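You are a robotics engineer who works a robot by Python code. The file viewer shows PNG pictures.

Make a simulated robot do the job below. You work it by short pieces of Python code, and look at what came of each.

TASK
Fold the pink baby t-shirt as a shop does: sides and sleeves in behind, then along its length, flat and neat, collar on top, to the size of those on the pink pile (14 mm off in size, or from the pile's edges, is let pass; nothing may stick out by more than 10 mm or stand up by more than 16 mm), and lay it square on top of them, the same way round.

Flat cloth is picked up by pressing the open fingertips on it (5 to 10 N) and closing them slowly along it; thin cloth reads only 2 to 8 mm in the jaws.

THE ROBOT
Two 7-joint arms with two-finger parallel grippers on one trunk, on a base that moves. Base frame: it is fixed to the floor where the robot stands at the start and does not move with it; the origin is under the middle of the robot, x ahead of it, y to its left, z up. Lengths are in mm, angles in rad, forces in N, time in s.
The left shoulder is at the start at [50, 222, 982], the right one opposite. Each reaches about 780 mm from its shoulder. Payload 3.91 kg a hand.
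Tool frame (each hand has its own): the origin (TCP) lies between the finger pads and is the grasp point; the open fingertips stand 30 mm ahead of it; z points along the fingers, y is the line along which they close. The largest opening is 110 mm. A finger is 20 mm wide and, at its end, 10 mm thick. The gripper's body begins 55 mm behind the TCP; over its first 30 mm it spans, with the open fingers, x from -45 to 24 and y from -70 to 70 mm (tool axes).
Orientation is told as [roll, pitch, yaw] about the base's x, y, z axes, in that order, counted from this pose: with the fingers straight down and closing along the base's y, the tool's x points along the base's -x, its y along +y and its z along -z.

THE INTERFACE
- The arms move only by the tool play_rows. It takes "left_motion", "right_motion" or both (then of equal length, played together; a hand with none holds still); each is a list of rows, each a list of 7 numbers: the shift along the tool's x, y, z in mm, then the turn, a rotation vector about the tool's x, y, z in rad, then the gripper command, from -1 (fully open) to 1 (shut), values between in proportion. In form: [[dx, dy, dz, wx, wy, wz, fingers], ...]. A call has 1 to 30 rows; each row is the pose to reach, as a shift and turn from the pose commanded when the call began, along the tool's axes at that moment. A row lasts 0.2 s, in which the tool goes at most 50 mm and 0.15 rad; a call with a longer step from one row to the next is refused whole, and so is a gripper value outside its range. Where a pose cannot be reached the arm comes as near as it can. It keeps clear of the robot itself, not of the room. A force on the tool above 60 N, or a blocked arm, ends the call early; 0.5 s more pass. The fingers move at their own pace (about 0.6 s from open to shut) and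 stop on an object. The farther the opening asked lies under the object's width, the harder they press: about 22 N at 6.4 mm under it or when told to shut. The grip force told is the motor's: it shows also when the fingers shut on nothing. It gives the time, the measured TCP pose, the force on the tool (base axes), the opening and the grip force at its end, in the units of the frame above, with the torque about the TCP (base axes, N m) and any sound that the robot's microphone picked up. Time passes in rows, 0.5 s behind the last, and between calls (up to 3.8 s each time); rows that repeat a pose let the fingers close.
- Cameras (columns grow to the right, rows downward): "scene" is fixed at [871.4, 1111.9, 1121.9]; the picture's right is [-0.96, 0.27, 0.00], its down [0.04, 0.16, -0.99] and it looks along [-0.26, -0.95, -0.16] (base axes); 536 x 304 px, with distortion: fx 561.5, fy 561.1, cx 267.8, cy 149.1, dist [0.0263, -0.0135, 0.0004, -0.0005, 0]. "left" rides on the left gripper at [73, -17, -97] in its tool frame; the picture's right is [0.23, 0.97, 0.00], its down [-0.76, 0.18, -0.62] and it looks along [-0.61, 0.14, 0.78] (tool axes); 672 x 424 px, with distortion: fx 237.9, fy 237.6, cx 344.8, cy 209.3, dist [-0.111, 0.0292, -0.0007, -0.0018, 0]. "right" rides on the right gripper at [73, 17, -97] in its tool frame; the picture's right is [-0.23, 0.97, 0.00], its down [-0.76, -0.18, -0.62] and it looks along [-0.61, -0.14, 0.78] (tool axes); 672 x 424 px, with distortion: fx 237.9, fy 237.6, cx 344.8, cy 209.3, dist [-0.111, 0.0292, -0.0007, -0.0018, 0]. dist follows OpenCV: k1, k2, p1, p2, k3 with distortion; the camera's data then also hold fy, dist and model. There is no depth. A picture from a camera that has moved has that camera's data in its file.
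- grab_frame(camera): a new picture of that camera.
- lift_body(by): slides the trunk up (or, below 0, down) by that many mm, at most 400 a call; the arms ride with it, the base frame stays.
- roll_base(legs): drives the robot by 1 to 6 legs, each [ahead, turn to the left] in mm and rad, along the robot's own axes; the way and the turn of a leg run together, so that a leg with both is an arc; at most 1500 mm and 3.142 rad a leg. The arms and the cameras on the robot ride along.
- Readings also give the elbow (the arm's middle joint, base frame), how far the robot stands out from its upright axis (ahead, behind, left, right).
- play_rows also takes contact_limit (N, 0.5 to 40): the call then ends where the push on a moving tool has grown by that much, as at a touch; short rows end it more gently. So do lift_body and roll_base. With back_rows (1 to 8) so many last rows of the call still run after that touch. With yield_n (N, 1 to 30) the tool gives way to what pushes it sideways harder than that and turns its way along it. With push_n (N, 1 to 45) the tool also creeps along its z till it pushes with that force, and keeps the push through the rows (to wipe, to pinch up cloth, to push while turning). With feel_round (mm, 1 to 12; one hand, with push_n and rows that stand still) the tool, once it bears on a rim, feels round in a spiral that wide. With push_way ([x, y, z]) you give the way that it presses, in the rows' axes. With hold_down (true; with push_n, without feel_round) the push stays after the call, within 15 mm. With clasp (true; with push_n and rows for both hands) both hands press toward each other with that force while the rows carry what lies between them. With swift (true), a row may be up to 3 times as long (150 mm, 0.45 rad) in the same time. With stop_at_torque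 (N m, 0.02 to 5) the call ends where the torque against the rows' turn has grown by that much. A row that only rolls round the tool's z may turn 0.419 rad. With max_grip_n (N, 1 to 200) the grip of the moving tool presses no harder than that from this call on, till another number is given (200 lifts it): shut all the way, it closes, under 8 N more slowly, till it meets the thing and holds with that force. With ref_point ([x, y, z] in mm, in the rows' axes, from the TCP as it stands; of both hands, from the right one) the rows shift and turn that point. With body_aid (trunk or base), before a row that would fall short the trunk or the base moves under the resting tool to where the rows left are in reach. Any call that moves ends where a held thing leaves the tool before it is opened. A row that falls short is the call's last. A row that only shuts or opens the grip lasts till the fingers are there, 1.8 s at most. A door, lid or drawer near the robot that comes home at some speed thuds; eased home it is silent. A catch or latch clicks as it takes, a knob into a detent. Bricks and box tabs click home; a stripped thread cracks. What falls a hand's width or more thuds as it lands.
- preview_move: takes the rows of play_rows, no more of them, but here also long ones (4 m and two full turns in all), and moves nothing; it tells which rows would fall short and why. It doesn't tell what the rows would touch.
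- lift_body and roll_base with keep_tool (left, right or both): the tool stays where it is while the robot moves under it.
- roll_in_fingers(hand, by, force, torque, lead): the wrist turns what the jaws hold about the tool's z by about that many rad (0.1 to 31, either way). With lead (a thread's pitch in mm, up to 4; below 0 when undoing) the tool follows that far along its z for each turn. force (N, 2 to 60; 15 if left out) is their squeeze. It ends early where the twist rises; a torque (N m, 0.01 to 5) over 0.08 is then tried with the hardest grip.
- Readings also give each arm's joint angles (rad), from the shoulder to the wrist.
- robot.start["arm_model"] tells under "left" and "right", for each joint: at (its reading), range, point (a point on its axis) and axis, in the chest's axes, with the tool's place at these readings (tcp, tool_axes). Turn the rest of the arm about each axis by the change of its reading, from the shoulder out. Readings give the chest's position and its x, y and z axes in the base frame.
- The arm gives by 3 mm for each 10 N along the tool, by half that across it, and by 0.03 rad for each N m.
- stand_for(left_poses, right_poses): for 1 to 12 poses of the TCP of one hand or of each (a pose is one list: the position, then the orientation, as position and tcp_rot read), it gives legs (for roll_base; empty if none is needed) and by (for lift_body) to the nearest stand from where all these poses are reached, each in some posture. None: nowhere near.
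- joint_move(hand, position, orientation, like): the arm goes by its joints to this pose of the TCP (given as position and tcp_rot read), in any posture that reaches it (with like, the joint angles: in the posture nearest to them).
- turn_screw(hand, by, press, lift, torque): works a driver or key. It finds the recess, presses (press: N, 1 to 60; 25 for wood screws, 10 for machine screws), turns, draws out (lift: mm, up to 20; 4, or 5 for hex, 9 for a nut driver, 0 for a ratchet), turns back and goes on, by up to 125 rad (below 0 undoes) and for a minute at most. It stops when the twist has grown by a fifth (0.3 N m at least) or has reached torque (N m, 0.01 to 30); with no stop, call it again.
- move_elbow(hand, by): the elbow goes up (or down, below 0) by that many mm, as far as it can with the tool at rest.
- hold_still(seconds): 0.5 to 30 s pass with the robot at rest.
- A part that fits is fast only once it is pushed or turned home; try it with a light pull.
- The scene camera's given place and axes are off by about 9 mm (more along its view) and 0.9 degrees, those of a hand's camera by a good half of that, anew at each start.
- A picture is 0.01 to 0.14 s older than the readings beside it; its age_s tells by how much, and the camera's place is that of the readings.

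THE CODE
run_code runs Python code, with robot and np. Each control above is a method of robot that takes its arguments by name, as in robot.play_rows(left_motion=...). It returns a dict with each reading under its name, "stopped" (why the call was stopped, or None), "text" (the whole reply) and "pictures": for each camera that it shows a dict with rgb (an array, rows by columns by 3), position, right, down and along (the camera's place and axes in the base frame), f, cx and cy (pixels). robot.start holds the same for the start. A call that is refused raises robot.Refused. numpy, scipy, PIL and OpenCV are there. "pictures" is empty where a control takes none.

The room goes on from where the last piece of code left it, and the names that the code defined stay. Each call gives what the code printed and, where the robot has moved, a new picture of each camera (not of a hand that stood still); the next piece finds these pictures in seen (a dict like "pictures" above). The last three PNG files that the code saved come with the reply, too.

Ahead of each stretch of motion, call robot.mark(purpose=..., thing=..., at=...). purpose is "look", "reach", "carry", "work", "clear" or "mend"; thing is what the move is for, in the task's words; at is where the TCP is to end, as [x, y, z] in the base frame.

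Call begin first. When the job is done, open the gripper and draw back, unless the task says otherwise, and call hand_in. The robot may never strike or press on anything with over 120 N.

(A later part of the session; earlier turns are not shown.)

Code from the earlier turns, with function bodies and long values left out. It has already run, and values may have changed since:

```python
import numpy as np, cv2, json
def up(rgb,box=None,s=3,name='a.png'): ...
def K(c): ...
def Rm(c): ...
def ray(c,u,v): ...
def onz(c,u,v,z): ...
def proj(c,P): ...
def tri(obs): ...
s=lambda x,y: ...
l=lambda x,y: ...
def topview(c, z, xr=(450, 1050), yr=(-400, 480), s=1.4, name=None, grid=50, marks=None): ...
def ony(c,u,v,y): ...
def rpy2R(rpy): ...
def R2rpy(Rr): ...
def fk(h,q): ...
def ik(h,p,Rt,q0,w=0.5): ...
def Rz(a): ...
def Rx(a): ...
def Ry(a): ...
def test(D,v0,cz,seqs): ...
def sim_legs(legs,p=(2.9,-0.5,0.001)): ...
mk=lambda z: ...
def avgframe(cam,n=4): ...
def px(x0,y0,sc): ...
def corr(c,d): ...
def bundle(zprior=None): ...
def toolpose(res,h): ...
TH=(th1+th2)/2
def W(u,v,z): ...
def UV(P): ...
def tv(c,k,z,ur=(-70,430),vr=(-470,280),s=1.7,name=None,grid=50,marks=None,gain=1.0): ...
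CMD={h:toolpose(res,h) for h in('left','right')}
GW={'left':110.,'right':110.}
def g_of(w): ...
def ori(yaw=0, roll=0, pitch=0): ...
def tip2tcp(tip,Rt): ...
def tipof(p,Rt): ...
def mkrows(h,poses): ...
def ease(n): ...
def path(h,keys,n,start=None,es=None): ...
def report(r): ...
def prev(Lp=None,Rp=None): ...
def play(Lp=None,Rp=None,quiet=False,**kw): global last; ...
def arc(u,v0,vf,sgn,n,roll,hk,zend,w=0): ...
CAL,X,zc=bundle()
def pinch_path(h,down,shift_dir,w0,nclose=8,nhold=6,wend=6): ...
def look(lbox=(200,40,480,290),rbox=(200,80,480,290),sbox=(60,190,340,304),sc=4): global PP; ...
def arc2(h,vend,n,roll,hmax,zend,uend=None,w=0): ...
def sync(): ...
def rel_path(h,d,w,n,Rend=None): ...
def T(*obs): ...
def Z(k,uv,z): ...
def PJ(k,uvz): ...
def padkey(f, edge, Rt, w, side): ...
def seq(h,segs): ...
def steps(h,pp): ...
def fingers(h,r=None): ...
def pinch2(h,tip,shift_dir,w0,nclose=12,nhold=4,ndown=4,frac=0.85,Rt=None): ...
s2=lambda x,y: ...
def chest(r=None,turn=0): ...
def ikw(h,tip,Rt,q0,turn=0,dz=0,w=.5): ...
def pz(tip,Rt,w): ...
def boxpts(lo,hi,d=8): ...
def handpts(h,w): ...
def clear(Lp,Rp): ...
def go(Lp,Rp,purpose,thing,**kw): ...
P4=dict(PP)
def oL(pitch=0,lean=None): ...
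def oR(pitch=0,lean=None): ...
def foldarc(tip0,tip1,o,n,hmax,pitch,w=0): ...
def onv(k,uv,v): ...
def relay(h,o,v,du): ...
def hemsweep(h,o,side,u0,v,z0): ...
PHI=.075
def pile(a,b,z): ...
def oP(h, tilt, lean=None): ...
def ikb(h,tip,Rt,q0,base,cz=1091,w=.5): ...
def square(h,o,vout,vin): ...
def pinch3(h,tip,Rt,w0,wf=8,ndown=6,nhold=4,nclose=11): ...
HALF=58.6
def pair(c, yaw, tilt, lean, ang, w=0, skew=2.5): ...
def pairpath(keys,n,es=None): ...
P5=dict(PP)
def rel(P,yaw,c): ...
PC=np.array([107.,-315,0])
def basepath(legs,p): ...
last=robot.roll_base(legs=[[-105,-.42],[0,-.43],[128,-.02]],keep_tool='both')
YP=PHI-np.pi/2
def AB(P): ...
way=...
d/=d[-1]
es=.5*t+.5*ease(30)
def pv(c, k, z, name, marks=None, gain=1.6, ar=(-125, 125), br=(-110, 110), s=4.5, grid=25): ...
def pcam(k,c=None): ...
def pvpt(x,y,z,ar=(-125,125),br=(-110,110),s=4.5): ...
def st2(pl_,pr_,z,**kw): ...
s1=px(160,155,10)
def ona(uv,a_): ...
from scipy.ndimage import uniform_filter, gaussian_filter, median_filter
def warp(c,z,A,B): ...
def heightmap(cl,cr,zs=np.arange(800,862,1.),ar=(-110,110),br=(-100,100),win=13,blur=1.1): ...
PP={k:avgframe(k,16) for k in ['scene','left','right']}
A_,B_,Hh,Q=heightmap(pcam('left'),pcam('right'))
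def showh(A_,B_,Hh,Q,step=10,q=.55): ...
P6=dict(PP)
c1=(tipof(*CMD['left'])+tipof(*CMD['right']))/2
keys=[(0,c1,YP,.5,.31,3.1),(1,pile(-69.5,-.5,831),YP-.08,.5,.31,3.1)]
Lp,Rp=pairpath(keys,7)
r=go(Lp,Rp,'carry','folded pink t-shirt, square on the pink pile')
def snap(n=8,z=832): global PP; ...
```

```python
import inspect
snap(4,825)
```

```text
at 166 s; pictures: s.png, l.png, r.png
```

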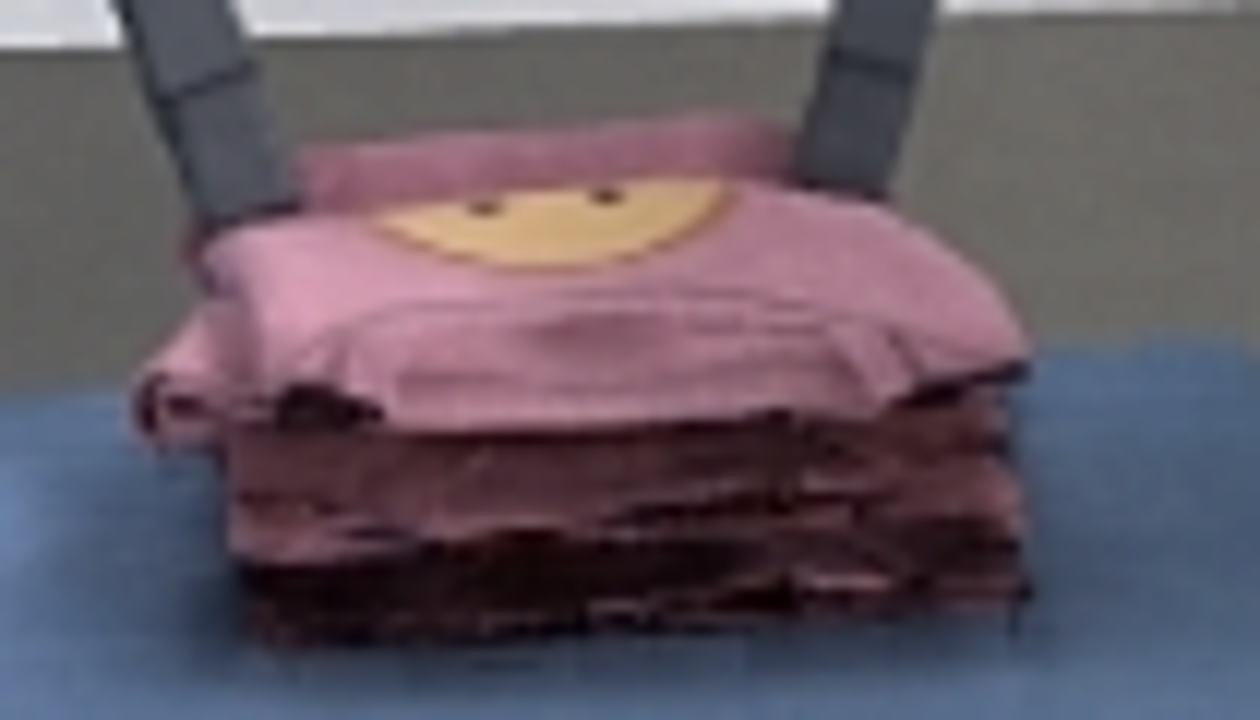

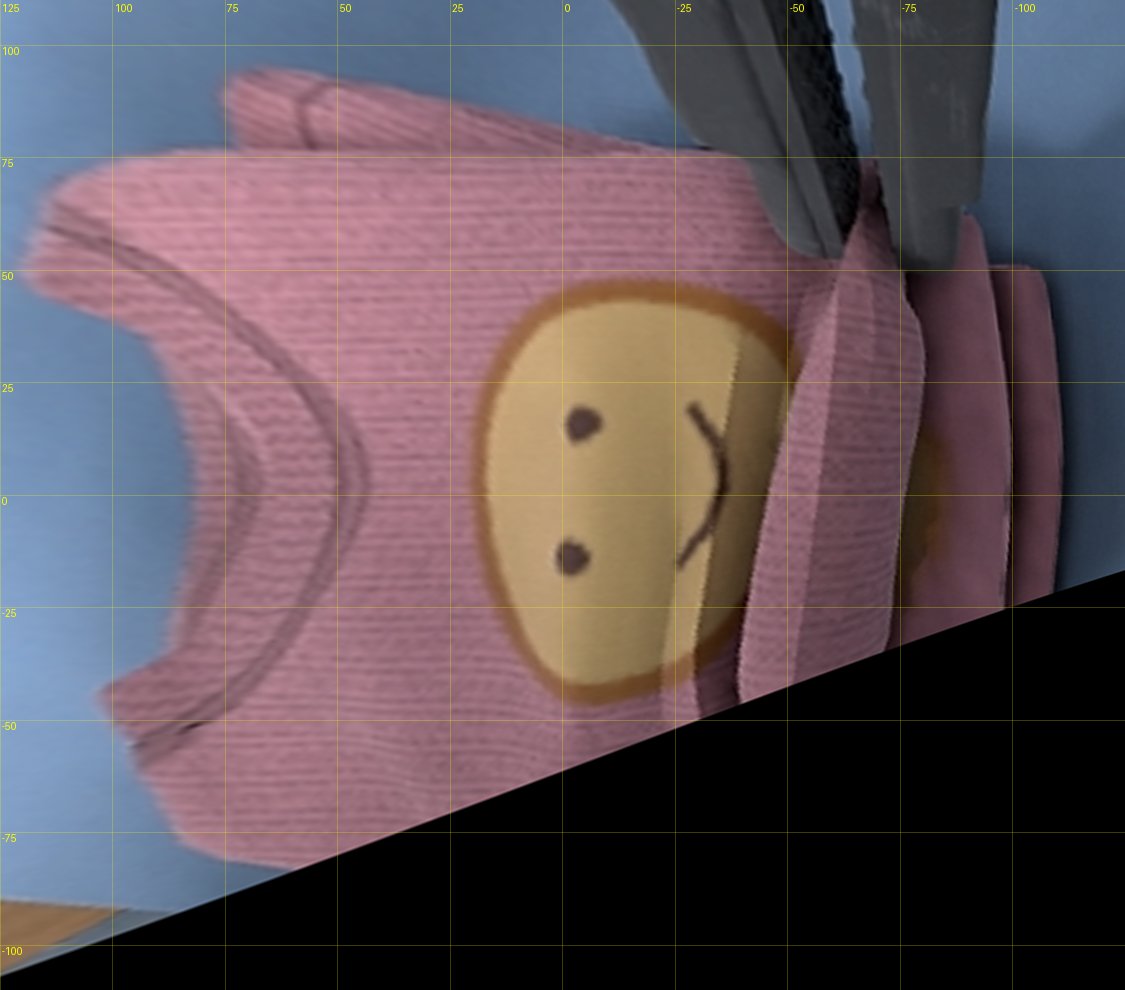

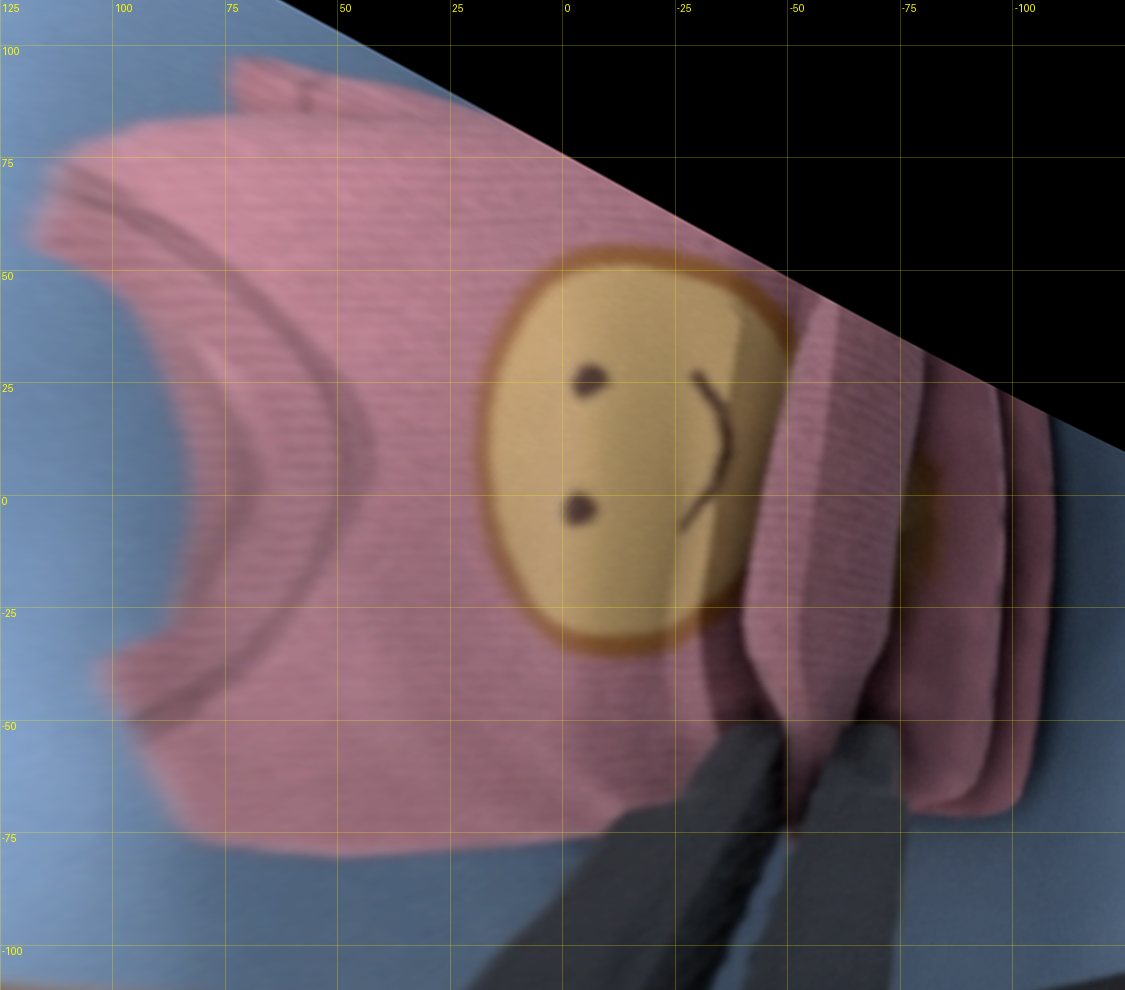

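```python
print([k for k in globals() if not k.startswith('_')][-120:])
for nm,pl_,pr_ in (('far collar pt',(22,268),(28,243)),('near collar pt',(97,693),(93,665)),('hem stitch far',(335,82),(318,72)),('hem far corner',(222,85),(230,62)),('eye far',(583,424),(590,380)),('eye near',(573,557),(580,510)),('near shoulder',(185,845),(185,832))):
    print(nm,*[np.round(x,1) for x in st2(pl_,pr_,825)])
A_,B_,Hh,Q=heightmap(pcam('left'),pcam('right'));showh(A_,B_,Hh,Q)
from PIL import Image
Image.fromarray(np.clip(PP['left']['rgb']*1.5,0,255).astype('uint8')).resize((1344,848),Image.LANCZOS).save('l.png')
Image.fromarray(np.clip(PP['right']['rgb']*1.5,0,255).astype('uint8')).resize((1344,848),Image.LANCZOS).save('r.png')
Image.fromarray(np.clip(PP['scene']['rgb']*1.3,0,255).astype('uint8')).resize((1608,912),Image.LANCZOS).save('s.png')
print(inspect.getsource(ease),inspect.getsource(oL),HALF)
```

```text
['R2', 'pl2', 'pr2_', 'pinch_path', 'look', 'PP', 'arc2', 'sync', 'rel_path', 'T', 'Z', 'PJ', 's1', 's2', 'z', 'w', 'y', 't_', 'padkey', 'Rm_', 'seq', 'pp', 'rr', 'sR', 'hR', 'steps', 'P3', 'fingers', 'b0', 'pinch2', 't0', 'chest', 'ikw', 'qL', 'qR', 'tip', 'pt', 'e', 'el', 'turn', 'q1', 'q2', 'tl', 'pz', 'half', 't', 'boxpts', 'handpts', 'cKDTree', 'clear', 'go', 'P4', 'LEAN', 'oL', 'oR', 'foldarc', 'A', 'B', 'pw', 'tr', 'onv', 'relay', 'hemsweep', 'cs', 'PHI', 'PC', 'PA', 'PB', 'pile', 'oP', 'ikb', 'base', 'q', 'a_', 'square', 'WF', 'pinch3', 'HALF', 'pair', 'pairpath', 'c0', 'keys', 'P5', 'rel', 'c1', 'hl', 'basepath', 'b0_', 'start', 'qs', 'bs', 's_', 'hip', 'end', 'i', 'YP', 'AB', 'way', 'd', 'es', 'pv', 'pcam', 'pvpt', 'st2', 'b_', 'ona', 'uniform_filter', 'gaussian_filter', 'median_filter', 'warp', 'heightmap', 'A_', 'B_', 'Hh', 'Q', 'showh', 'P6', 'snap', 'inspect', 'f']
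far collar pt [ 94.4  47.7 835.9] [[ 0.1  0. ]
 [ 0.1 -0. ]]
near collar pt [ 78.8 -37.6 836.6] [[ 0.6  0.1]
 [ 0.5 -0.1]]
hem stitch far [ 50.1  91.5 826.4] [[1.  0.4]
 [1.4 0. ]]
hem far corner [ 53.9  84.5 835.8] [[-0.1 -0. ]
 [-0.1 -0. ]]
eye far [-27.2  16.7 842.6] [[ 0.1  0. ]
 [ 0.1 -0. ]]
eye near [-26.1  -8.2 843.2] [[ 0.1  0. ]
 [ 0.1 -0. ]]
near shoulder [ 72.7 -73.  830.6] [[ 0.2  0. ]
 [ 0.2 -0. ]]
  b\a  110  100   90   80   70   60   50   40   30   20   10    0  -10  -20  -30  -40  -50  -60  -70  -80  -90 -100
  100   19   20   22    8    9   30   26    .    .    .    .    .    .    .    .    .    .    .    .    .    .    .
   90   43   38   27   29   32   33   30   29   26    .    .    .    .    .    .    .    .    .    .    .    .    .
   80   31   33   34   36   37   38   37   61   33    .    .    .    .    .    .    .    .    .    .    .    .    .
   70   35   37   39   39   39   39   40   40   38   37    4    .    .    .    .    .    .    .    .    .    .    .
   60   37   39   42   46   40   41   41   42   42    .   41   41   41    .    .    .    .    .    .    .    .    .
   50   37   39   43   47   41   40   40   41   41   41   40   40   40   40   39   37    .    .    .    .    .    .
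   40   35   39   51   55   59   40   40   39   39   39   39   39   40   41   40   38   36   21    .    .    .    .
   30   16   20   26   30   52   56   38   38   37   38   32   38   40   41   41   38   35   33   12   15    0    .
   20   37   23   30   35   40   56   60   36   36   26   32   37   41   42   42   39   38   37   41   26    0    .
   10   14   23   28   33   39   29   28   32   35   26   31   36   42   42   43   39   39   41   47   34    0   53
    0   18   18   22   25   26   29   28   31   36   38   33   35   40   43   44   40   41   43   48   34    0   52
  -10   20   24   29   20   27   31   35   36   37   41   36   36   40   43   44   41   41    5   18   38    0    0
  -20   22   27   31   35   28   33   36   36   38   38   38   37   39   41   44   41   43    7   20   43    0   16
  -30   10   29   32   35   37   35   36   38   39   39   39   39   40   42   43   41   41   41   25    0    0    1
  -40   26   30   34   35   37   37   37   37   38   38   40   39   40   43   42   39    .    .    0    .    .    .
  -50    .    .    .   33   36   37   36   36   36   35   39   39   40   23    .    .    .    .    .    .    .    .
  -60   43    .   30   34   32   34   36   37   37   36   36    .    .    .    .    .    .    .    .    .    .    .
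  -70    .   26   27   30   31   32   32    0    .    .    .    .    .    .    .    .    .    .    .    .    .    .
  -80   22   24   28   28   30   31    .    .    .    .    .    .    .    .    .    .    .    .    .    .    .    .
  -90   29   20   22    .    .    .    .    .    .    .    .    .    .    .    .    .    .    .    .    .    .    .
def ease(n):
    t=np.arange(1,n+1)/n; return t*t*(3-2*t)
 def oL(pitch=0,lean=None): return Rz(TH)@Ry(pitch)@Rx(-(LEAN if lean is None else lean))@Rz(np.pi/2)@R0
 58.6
at 166 s; pictures: l.png, r.png, s.png
```

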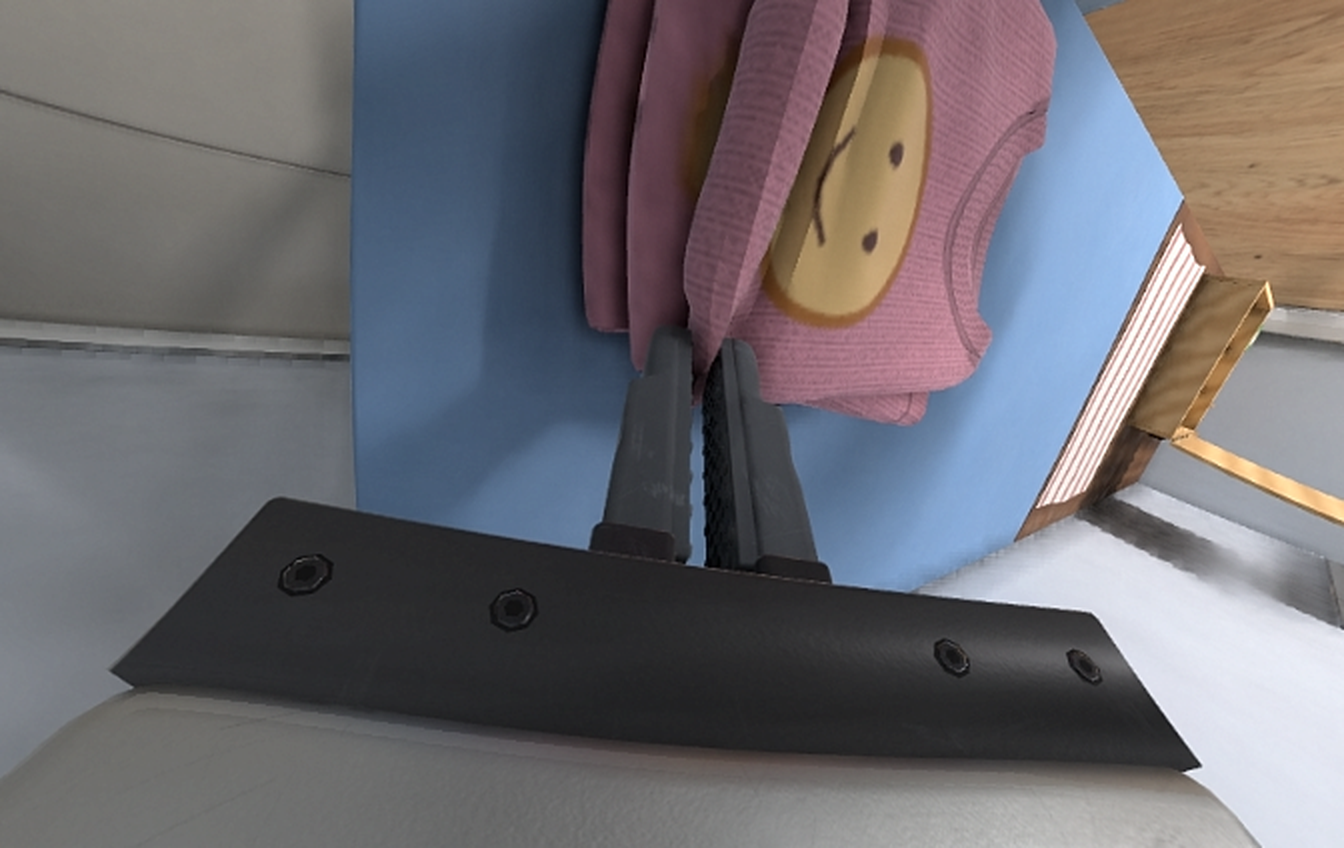

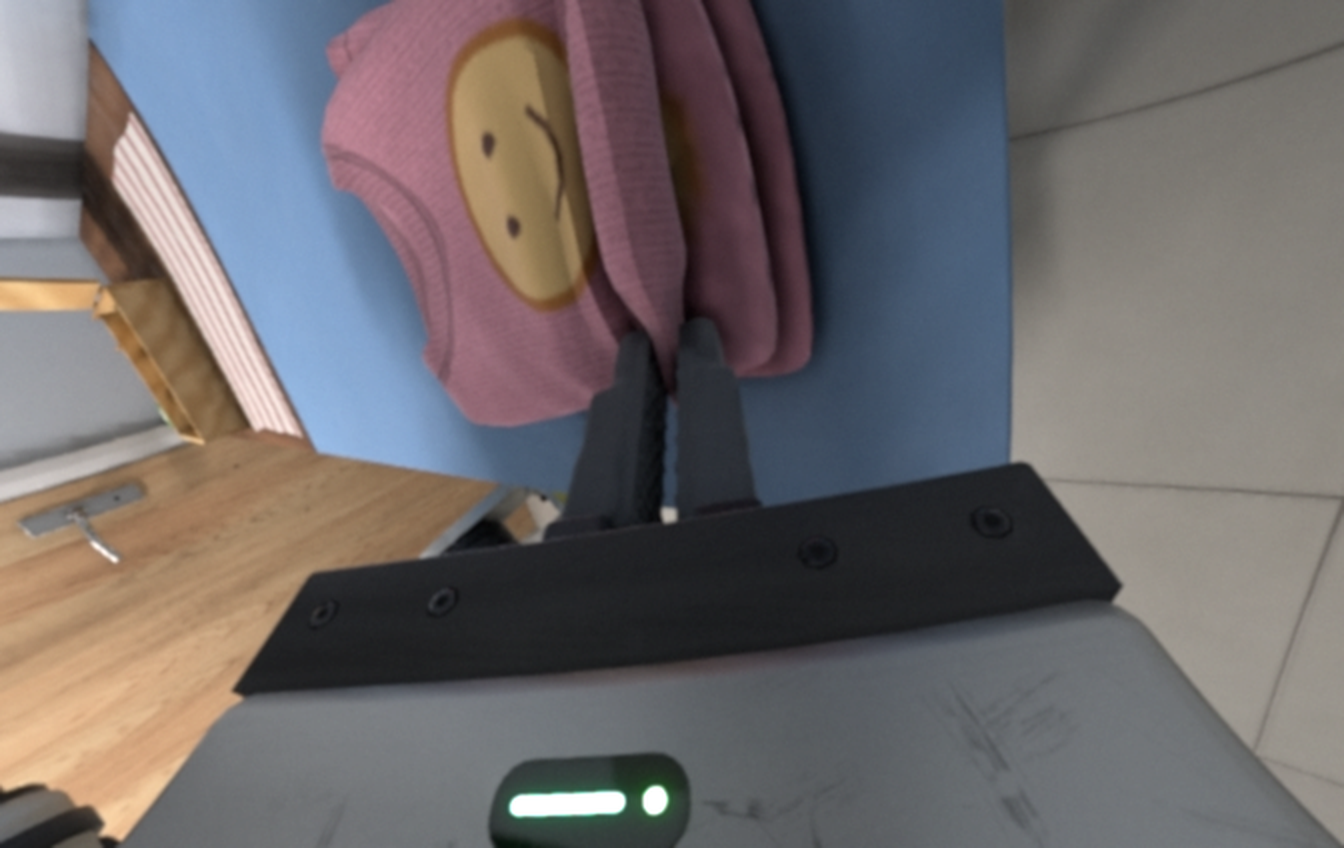

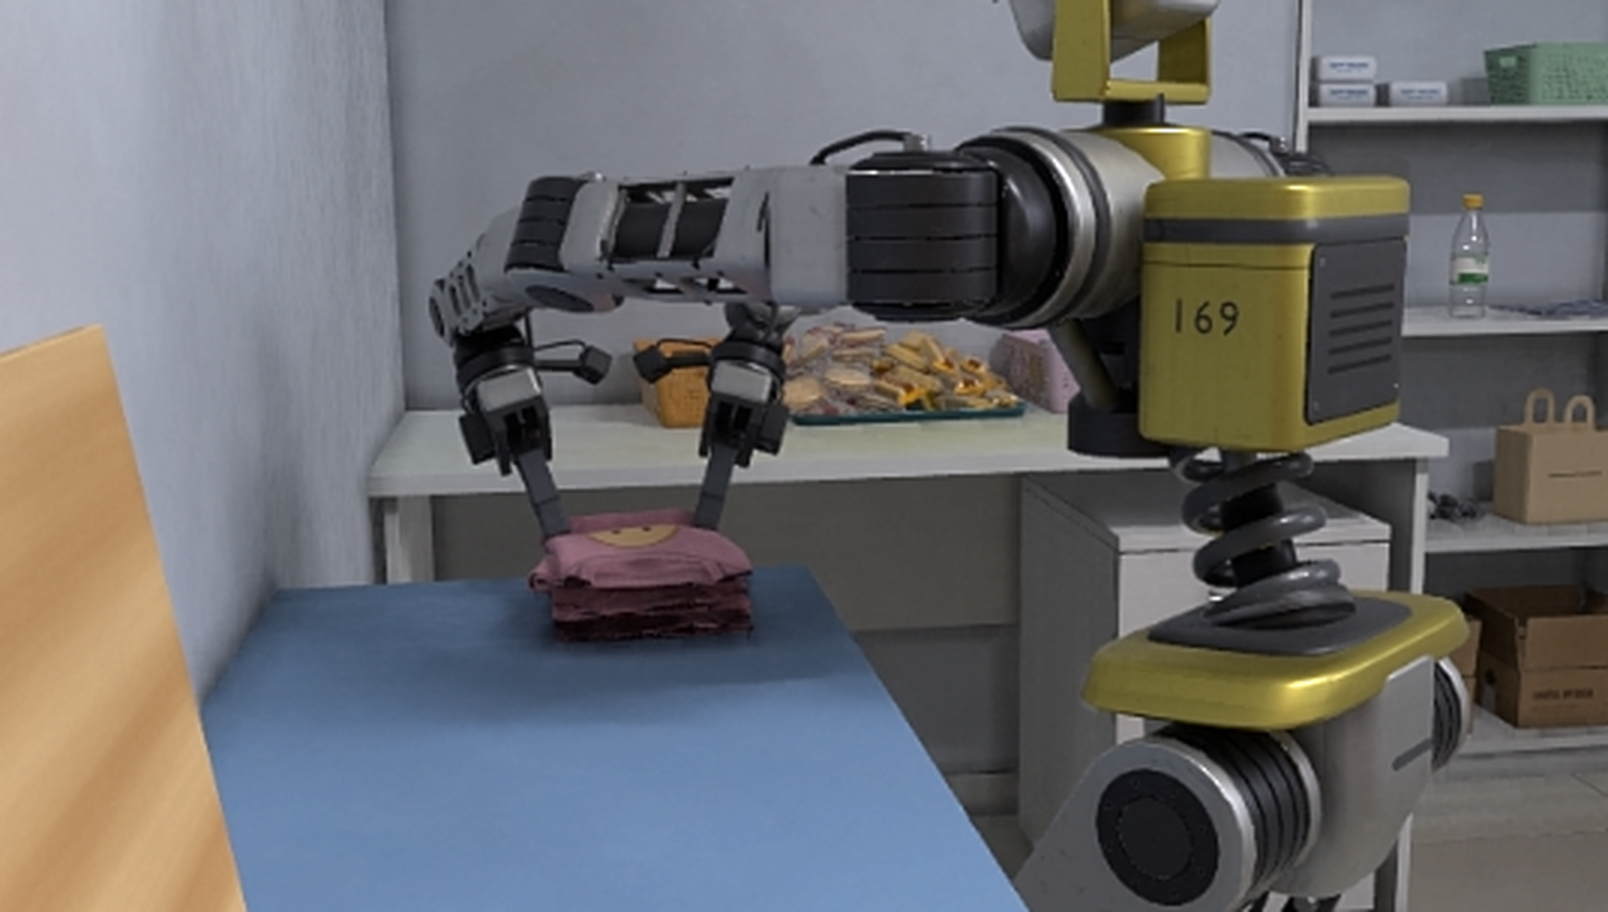

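```python
for k in keys:
    try: print(k[0],AB(k[1]),np.round(np.array(k[2:],float)-[YP,0,0,0],3))
    except Exception as e: print(k)
print(way,d,es)
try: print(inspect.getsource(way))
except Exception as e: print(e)
for h in('left','right'): print(h,AB(tipof(*CMD[h])),GW[h])
print(last['text'][:1500])
```

```text
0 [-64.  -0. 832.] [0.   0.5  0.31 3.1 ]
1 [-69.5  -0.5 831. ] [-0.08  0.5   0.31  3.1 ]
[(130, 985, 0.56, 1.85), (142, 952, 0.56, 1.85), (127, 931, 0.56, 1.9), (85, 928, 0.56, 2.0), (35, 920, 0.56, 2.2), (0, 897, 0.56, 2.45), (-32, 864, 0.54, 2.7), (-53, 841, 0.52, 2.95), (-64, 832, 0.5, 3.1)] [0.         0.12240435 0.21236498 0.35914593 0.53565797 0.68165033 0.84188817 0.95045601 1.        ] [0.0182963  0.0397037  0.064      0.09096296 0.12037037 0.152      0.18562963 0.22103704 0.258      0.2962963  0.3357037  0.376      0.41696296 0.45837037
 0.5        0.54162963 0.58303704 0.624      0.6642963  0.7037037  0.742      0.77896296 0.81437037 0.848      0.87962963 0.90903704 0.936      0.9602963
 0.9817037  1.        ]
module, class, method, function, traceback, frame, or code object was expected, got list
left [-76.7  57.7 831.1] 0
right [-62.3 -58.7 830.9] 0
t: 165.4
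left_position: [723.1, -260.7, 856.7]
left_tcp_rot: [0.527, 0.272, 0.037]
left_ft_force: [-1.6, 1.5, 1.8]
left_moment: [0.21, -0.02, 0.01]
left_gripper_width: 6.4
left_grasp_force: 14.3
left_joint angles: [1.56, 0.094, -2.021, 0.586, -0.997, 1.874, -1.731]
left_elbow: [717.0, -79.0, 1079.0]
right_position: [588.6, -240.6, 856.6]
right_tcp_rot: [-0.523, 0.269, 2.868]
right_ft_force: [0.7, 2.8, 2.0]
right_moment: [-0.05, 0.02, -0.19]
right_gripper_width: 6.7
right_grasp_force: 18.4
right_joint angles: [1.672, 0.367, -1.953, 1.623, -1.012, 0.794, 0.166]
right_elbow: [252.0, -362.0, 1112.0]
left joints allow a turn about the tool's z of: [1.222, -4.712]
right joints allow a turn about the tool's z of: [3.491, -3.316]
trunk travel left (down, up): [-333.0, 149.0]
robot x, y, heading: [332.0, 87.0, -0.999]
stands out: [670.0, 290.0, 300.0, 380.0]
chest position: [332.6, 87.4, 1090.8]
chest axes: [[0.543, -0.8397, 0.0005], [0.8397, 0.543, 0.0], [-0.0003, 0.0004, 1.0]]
at 166 s; pictures: none, as the robot has not moved
```

```python
dl,bo,af=.05,-3.5,-66
bb=lambda a: bo-dl*(a-af)
way=[(-69.5,-.5,831,-.08,.5,3.1),(-46,-1,862,-.06,.53,2.75),(-3,-3,906,-.02,.56,2.35),(45,-7,946,.02,.56,2.05),(84,bb(84),962,dl,.56,1.85),(101,bb(101),947,dl,.56,1.85),
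 (84,bb(84),930,dl,.56,2.0),(35,bb(35),920,dl,.56,2.2),(0,bb(0),897,dl,.56,2.45),(-32,bb(-32),864,dl,.54,2.7),(-54,bb(-54),841,dl,.52,2.95),(af,bo,832,dl,.5,3.1)]
Wy=np.array(way);seg=np.linalg.norm(np.diff(Wy[:,:3],axis=0),axis=1);seg[4:6]*=1.7
fr=np.r_[0,np.cumsum(seg)]/seg.sum()
keys=[(f,pile(*w[:3]),YP+w[3],w[4],.31,w[5]) for f,w in zip(fr,way)]
t=np.arange(1,31)/30;es=.45*t+.55*t*t*(3-2*t)
Lp,Rp=pairpath(keys,30,es)
print([tuple(AB((tipof(l[0],l[1])+tipof(r[0],r[1]))/2).round()) for l,r in zip(Lp,Rp)])
steps('left',Lp);steps('right',Rp)
r=go(Lp,Rp,'mend','pink baby t-shirt, laid again square on the pink pile')
if r: snap(6,830)
```

```text
[(np.float64(-65.0), np.float64(-1.0), np.float64(838.0)), (np.float64(-59.0), np.float64(-1.0), np.float64(845.0)), (np.float64(-53.0), np.float64(-1.0), np.float64(854.0)), (np.float64(-45.0), np.float64(-1.0), np.float64(863.0)), (np.float64(-36.0), np.float64(-1.0), np.float64(874.0)), (np.float64(-26.0), np.float64(-2.0), np.float64(884.0)), (np.float64(-14.0), np.float64(-2.0), np.float64(895.0)), (np.float64(-2.0), np.float64(-3.0), np.float64(907.0)), (np.float64(11.0), np.float64(-4.0), np.float64(919.0)), (np.float64(24.0), np.float64(-5.0), np.float64(931.0)), (np.float64(39.0), np.float64(-6.0), np.float64(943.0)), (np.float64(57.0), np.float64(-8.0), np.float64(952.0)), (np.float64(76.0), np.float64(-10.0), np.float64(960.0)), (np.float64(90.0), np.float64(-11.0), np.float64(960.0)), (np.float64(100.0), np.float64(-12.0), np.float64(951.0)), (np.float64(99.0), np.float64(-12.0), np.float64(942.0)), (np.float64(90.0), np.float64(-11.0), np.float64(934.0)), (np.float64(77.0), np.float64(-11.0), np.float64(928.0)), (np.float64(58.0), np.float64(-10.0), np.float64(925.0)), (np.float64(38.0), np.float64(-9.0), np.float64(921.0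)), (np.float64(21.0), np.float64(-8.0), np.float64(913.0)), (np.float64(7.0), np.float64(-7.0), np.float64(903.0)), (np.float64(-6.0), np.float64(-6.0), np.float64(892.0)), (np.float64(-17.0), np.float64(-6.0), np.float64(880.0)), (np.float64(-27.0), np.float64(-6.0), np.float64(870.0)), (np.float64(-36.0), np.float64(-5.0), np.float64(860.0)), (np.float64(-44.0), np.float64(-5.0), np.float64(850.0)), (np.float64(-52.0), np.float64(-4.0), np.float64(843.0)), (np.float64(-60.0), np.float64(-4.0), np.float64(837.0)), (np.float64(-66.0), np.float64(-4.0), np.float64(832.0))]
hands gap 15 (row 8), max u 298, min z 822
t 172.0 stopped None
left tip [ 166.6 -376.6  832.9] rpy [0.517 0.267 0.277] F [-0.8, 1.5, 1.7] M [-0.12, -0.08, 0.05] w 6.2 grip 14.0 q [ 1.59  0.2  -2.01  0.76 -0.95  1.79 -1.56] elbow [ 176. -197. 1090.]
right tip [  49.5 -386.1  832.1] rpy [-0.52   0.269  3.111] F [-0.1, 1.3, 3.0] M [0.15, 0.2, -0.29] w 6.7 grip 18.0 q [ 1.62  0.36 -1.9   1.55 -0.98  0.91  0.  ] elbow [-274. -555. 1101.]
chest [332.6, 87.2, 1092.4] ["left joints allow a turn about the tool's z of: [1.396, -4.712]", "right joints allow a turn about the tool's z of: [3.665, -3.142]"]
at 178 s; pictures: scene, right, left, s.png, l.png, r.png
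```

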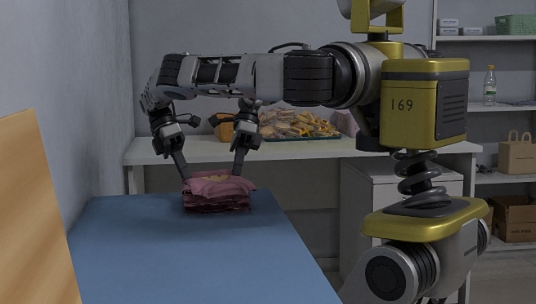

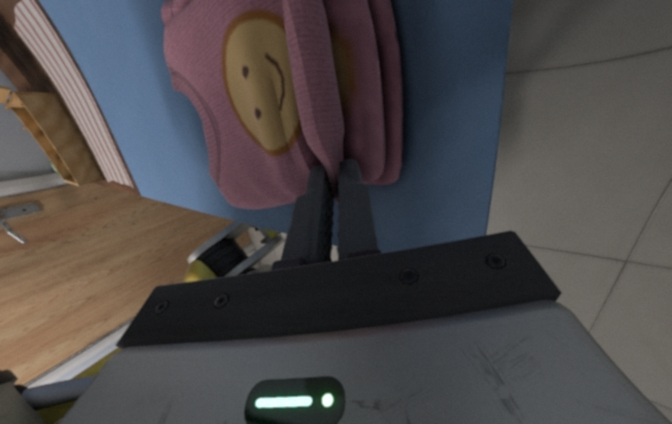

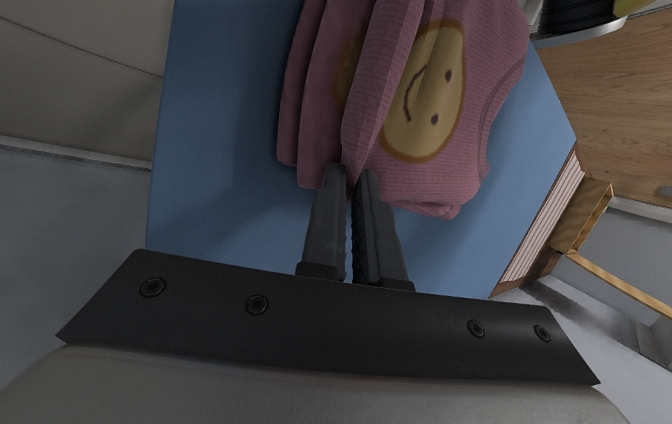

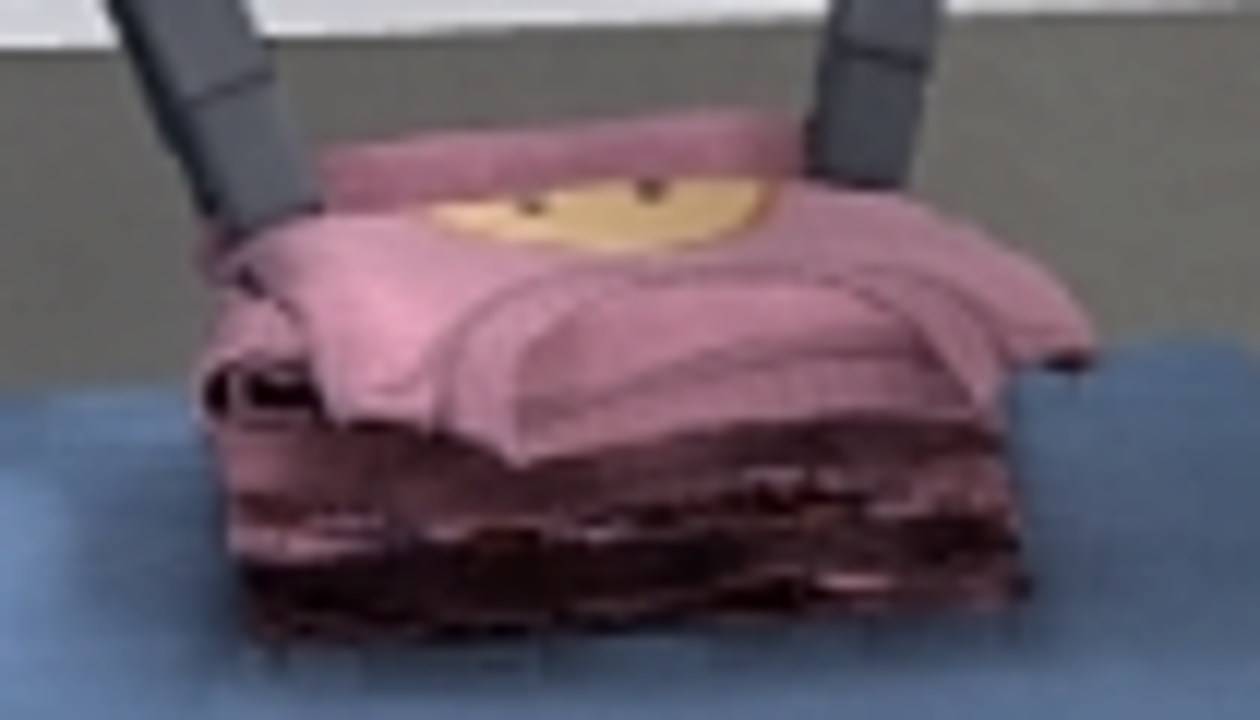

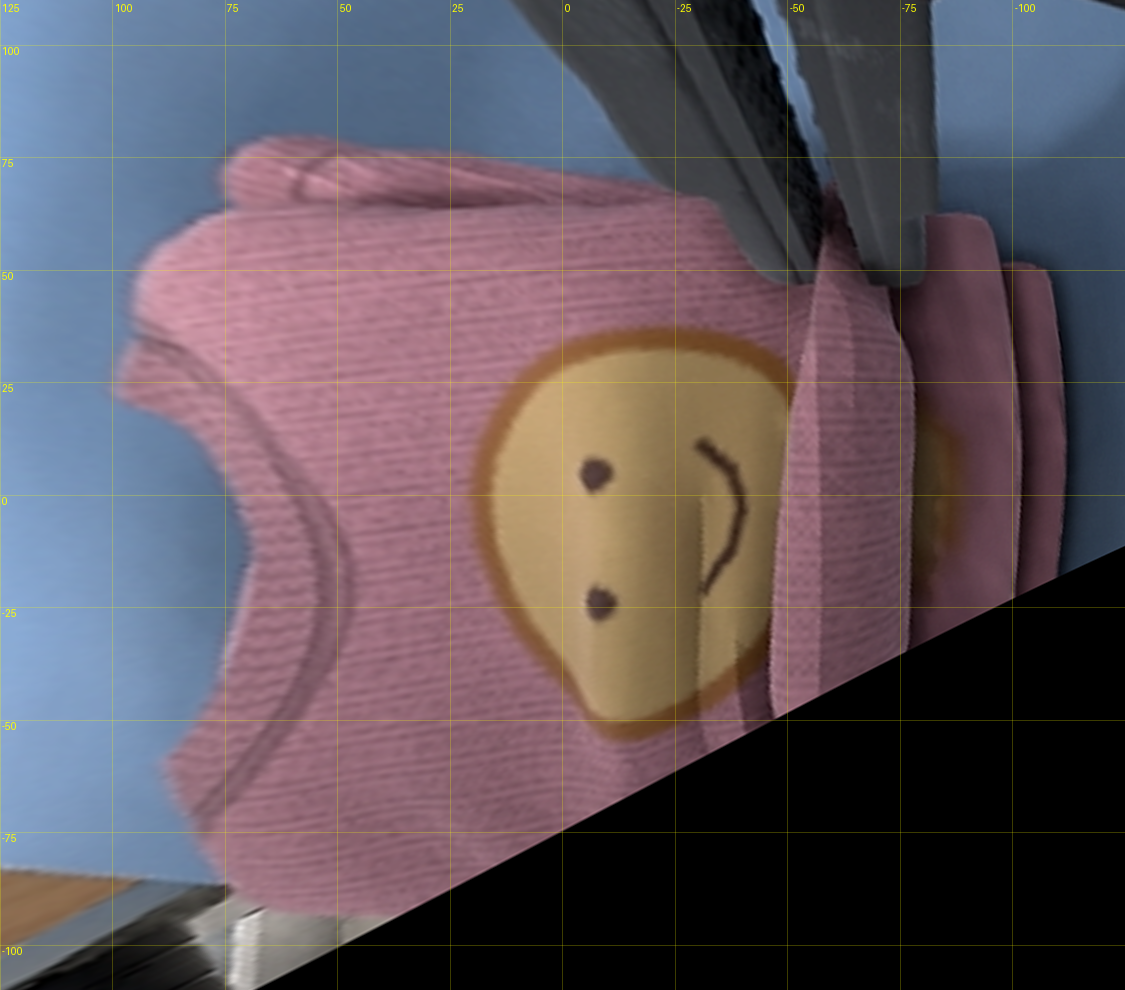

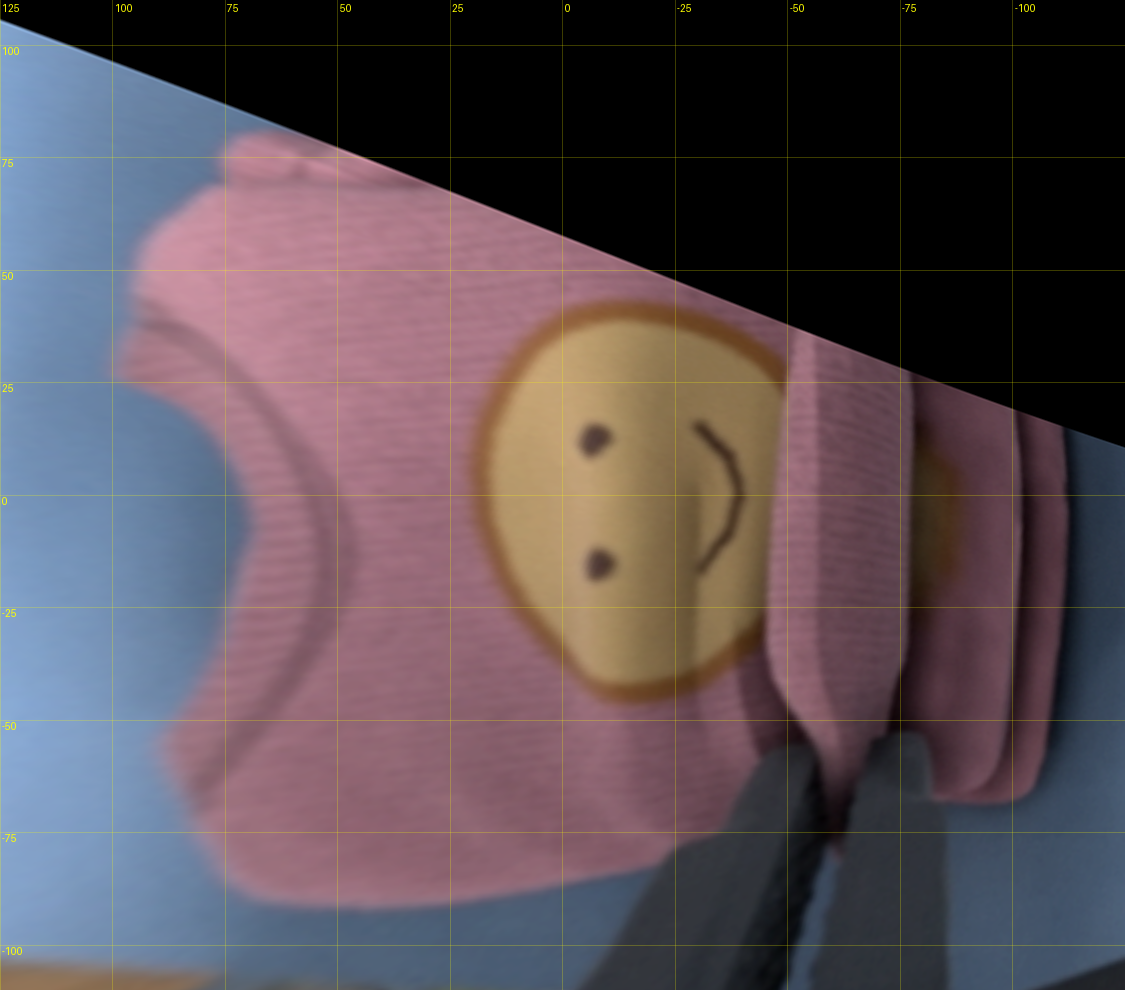

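```python
for nm,pl_,pr_ in (('far collar pt',(115,392),(108,372)),('near collar pt',(163,768),(160,745)),('hem far corner',(222,172),(219,160)),('eye far',(596,474),(596,440)),('eye near',(600,603),(599,564)),('neck low',(355,592),(355,560)),('nose n',(770,640),(766,640))):
    print(nm,*[np.round(x,1).tolist() for x in st2(pl_,pr_,830)])
A_,B_,Hh,Q=heightmap(pcam('left'),pcam('right'));showh(A_,B_,Hh,Q)
sp=px(165,160,12)
for nm,q,a in (('far collar pt',(518,462),95),('near collar pt',(990,425),85),('near shoulder',(1100,352),68),('far shoulder',(335,412),85),('hem far',(197,385),65),('pile far',(228,510),77),('pile near',(1015,470),77)):
    print(nm,np.round(ona(sp(*q),a),1))
for h in('left','right'): print(h,AB(tipof(*CMD[h])))
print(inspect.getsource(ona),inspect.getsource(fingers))
```

```text
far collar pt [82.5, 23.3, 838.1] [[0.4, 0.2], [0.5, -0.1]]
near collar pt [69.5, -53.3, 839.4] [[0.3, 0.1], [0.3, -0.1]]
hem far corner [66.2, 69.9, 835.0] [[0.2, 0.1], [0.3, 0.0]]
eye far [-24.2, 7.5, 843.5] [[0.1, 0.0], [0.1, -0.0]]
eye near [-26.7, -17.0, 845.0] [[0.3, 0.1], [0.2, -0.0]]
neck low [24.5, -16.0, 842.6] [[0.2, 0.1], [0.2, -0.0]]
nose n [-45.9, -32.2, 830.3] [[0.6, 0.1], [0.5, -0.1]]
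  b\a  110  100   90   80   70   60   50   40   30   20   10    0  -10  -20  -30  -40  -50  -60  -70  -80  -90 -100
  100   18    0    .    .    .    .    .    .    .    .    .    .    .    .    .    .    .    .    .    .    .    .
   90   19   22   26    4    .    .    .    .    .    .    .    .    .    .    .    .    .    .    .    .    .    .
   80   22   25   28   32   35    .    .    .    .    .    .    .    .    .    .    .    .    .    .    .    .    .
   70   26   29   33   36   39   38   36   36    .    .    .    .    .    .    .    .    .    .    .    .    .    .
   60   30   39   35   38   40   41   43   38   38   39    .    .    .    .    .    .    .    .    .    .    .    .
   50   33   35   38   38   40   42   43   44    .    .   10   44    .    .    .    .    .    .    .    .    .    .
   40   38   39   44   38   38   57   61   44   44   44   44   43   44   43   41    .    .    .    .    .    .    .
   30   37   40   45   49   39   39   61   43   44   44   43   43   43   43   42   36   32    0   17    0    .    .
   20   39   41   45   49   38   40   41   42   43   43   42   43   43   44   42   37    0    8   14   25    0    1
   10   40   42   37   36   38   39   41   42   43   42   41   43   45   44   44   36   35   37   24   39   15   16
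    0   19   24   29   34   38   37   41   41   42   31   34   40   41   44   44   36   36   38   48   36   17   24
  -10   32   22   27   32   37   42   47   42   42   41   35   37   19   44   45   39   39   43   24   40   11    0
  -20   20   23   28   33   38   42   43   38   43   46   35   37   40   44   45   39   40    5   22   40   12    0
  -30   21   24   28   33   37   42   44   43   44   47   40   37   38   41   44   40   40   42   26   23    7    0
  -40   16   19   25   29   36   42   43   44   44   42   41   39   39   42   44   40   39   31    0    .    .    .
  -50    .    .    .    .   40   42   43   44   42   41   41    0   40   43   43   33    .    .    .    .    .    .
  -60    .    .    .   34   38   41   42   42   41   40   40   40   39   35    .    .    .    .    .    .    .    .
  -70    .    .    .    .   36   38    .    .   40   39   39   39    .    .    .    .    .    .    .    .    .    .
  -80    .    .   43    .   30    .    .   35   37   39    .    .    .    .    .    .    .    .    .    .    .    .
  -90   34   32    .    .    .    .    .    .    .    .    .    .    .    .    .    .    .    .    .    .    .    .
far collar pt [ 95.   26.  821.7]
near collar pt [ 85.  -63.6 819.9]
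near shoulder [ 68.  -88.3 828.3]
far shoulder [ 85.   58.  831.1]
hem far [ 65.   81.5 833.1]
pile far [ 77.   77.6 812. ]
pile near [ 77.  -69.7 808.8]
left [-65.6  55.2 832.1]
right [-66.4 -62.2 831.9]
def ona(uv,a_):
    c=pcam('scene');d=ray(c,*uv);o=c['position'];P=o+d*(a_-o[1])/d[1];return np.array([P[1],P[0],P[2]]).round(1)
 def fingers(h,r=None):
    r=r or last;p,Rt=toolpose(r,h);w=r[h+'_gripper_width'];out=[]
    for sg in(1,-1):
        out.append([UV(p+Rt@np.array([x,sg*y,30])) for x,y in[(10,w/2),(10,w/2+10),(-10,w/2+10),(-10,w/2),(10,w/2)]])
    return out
at 178 s; pictures: none, as the robot has not moved
```

```python
from PIL import ImageDraw
def sview(name='s.png',polys=(),box=(165,160,270,220),sc=12,gain=1.9):
    c=pcam('scene');im=Image.fromarray(np.clip(PP['scene']['rgb']*gain,0,255).astype('uint8')).crop(box).resize(((box[2]-box[0])*sc,(box[3]-box[1])*sc),Image.BICUBIC);d=ImageDraw.Draw(im)
    for pts,col in polys:
        q=[proj(c,np.array([p[1],p[0],p[2]],float))[0] for p in pts];d.line([((x-box[0]+.5)*sc,(y-box[1]+.5)*sc) for x,y in q],fill=col,width=1)
    im.save(name)
rect=lambda z:[(77,76,z),(77,-76,z),(-87,-71,z),(-82,71,z),(77,76,z)]
sview(polys=[(rect(811),'lime'),(rect(781),'cyan'),(rect(840),'yellow')])
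print(pcam('scene')['position'])
print([k for k in ('P3','P4','P5','P6') if isinstance(globals().get(k),dict)])
for k in ('left','right'):
    print(k,pcam(k,P5[k])['position'].round(),pcam(k,P4[k])['position'].round(),pcam(k,P6[k])['position'].round())
pv(P5['left'],'left',808,'l.png');pv(P5['right'],'right',808,'r.png')
```

```text
[ 155.39840742 1295.60688458 1125.10195989]
['P3', 'P4', 'P5', 'P6']
left [  67.  159. 1136.] [ -27.  324. 1069.] [  27. -146.  941.]
right [  23.  121. 1141.] [  41.  312. 1050.] [ -28. -147.  947.]
at 178 s; pictures: s.png, l.png, r.png
```

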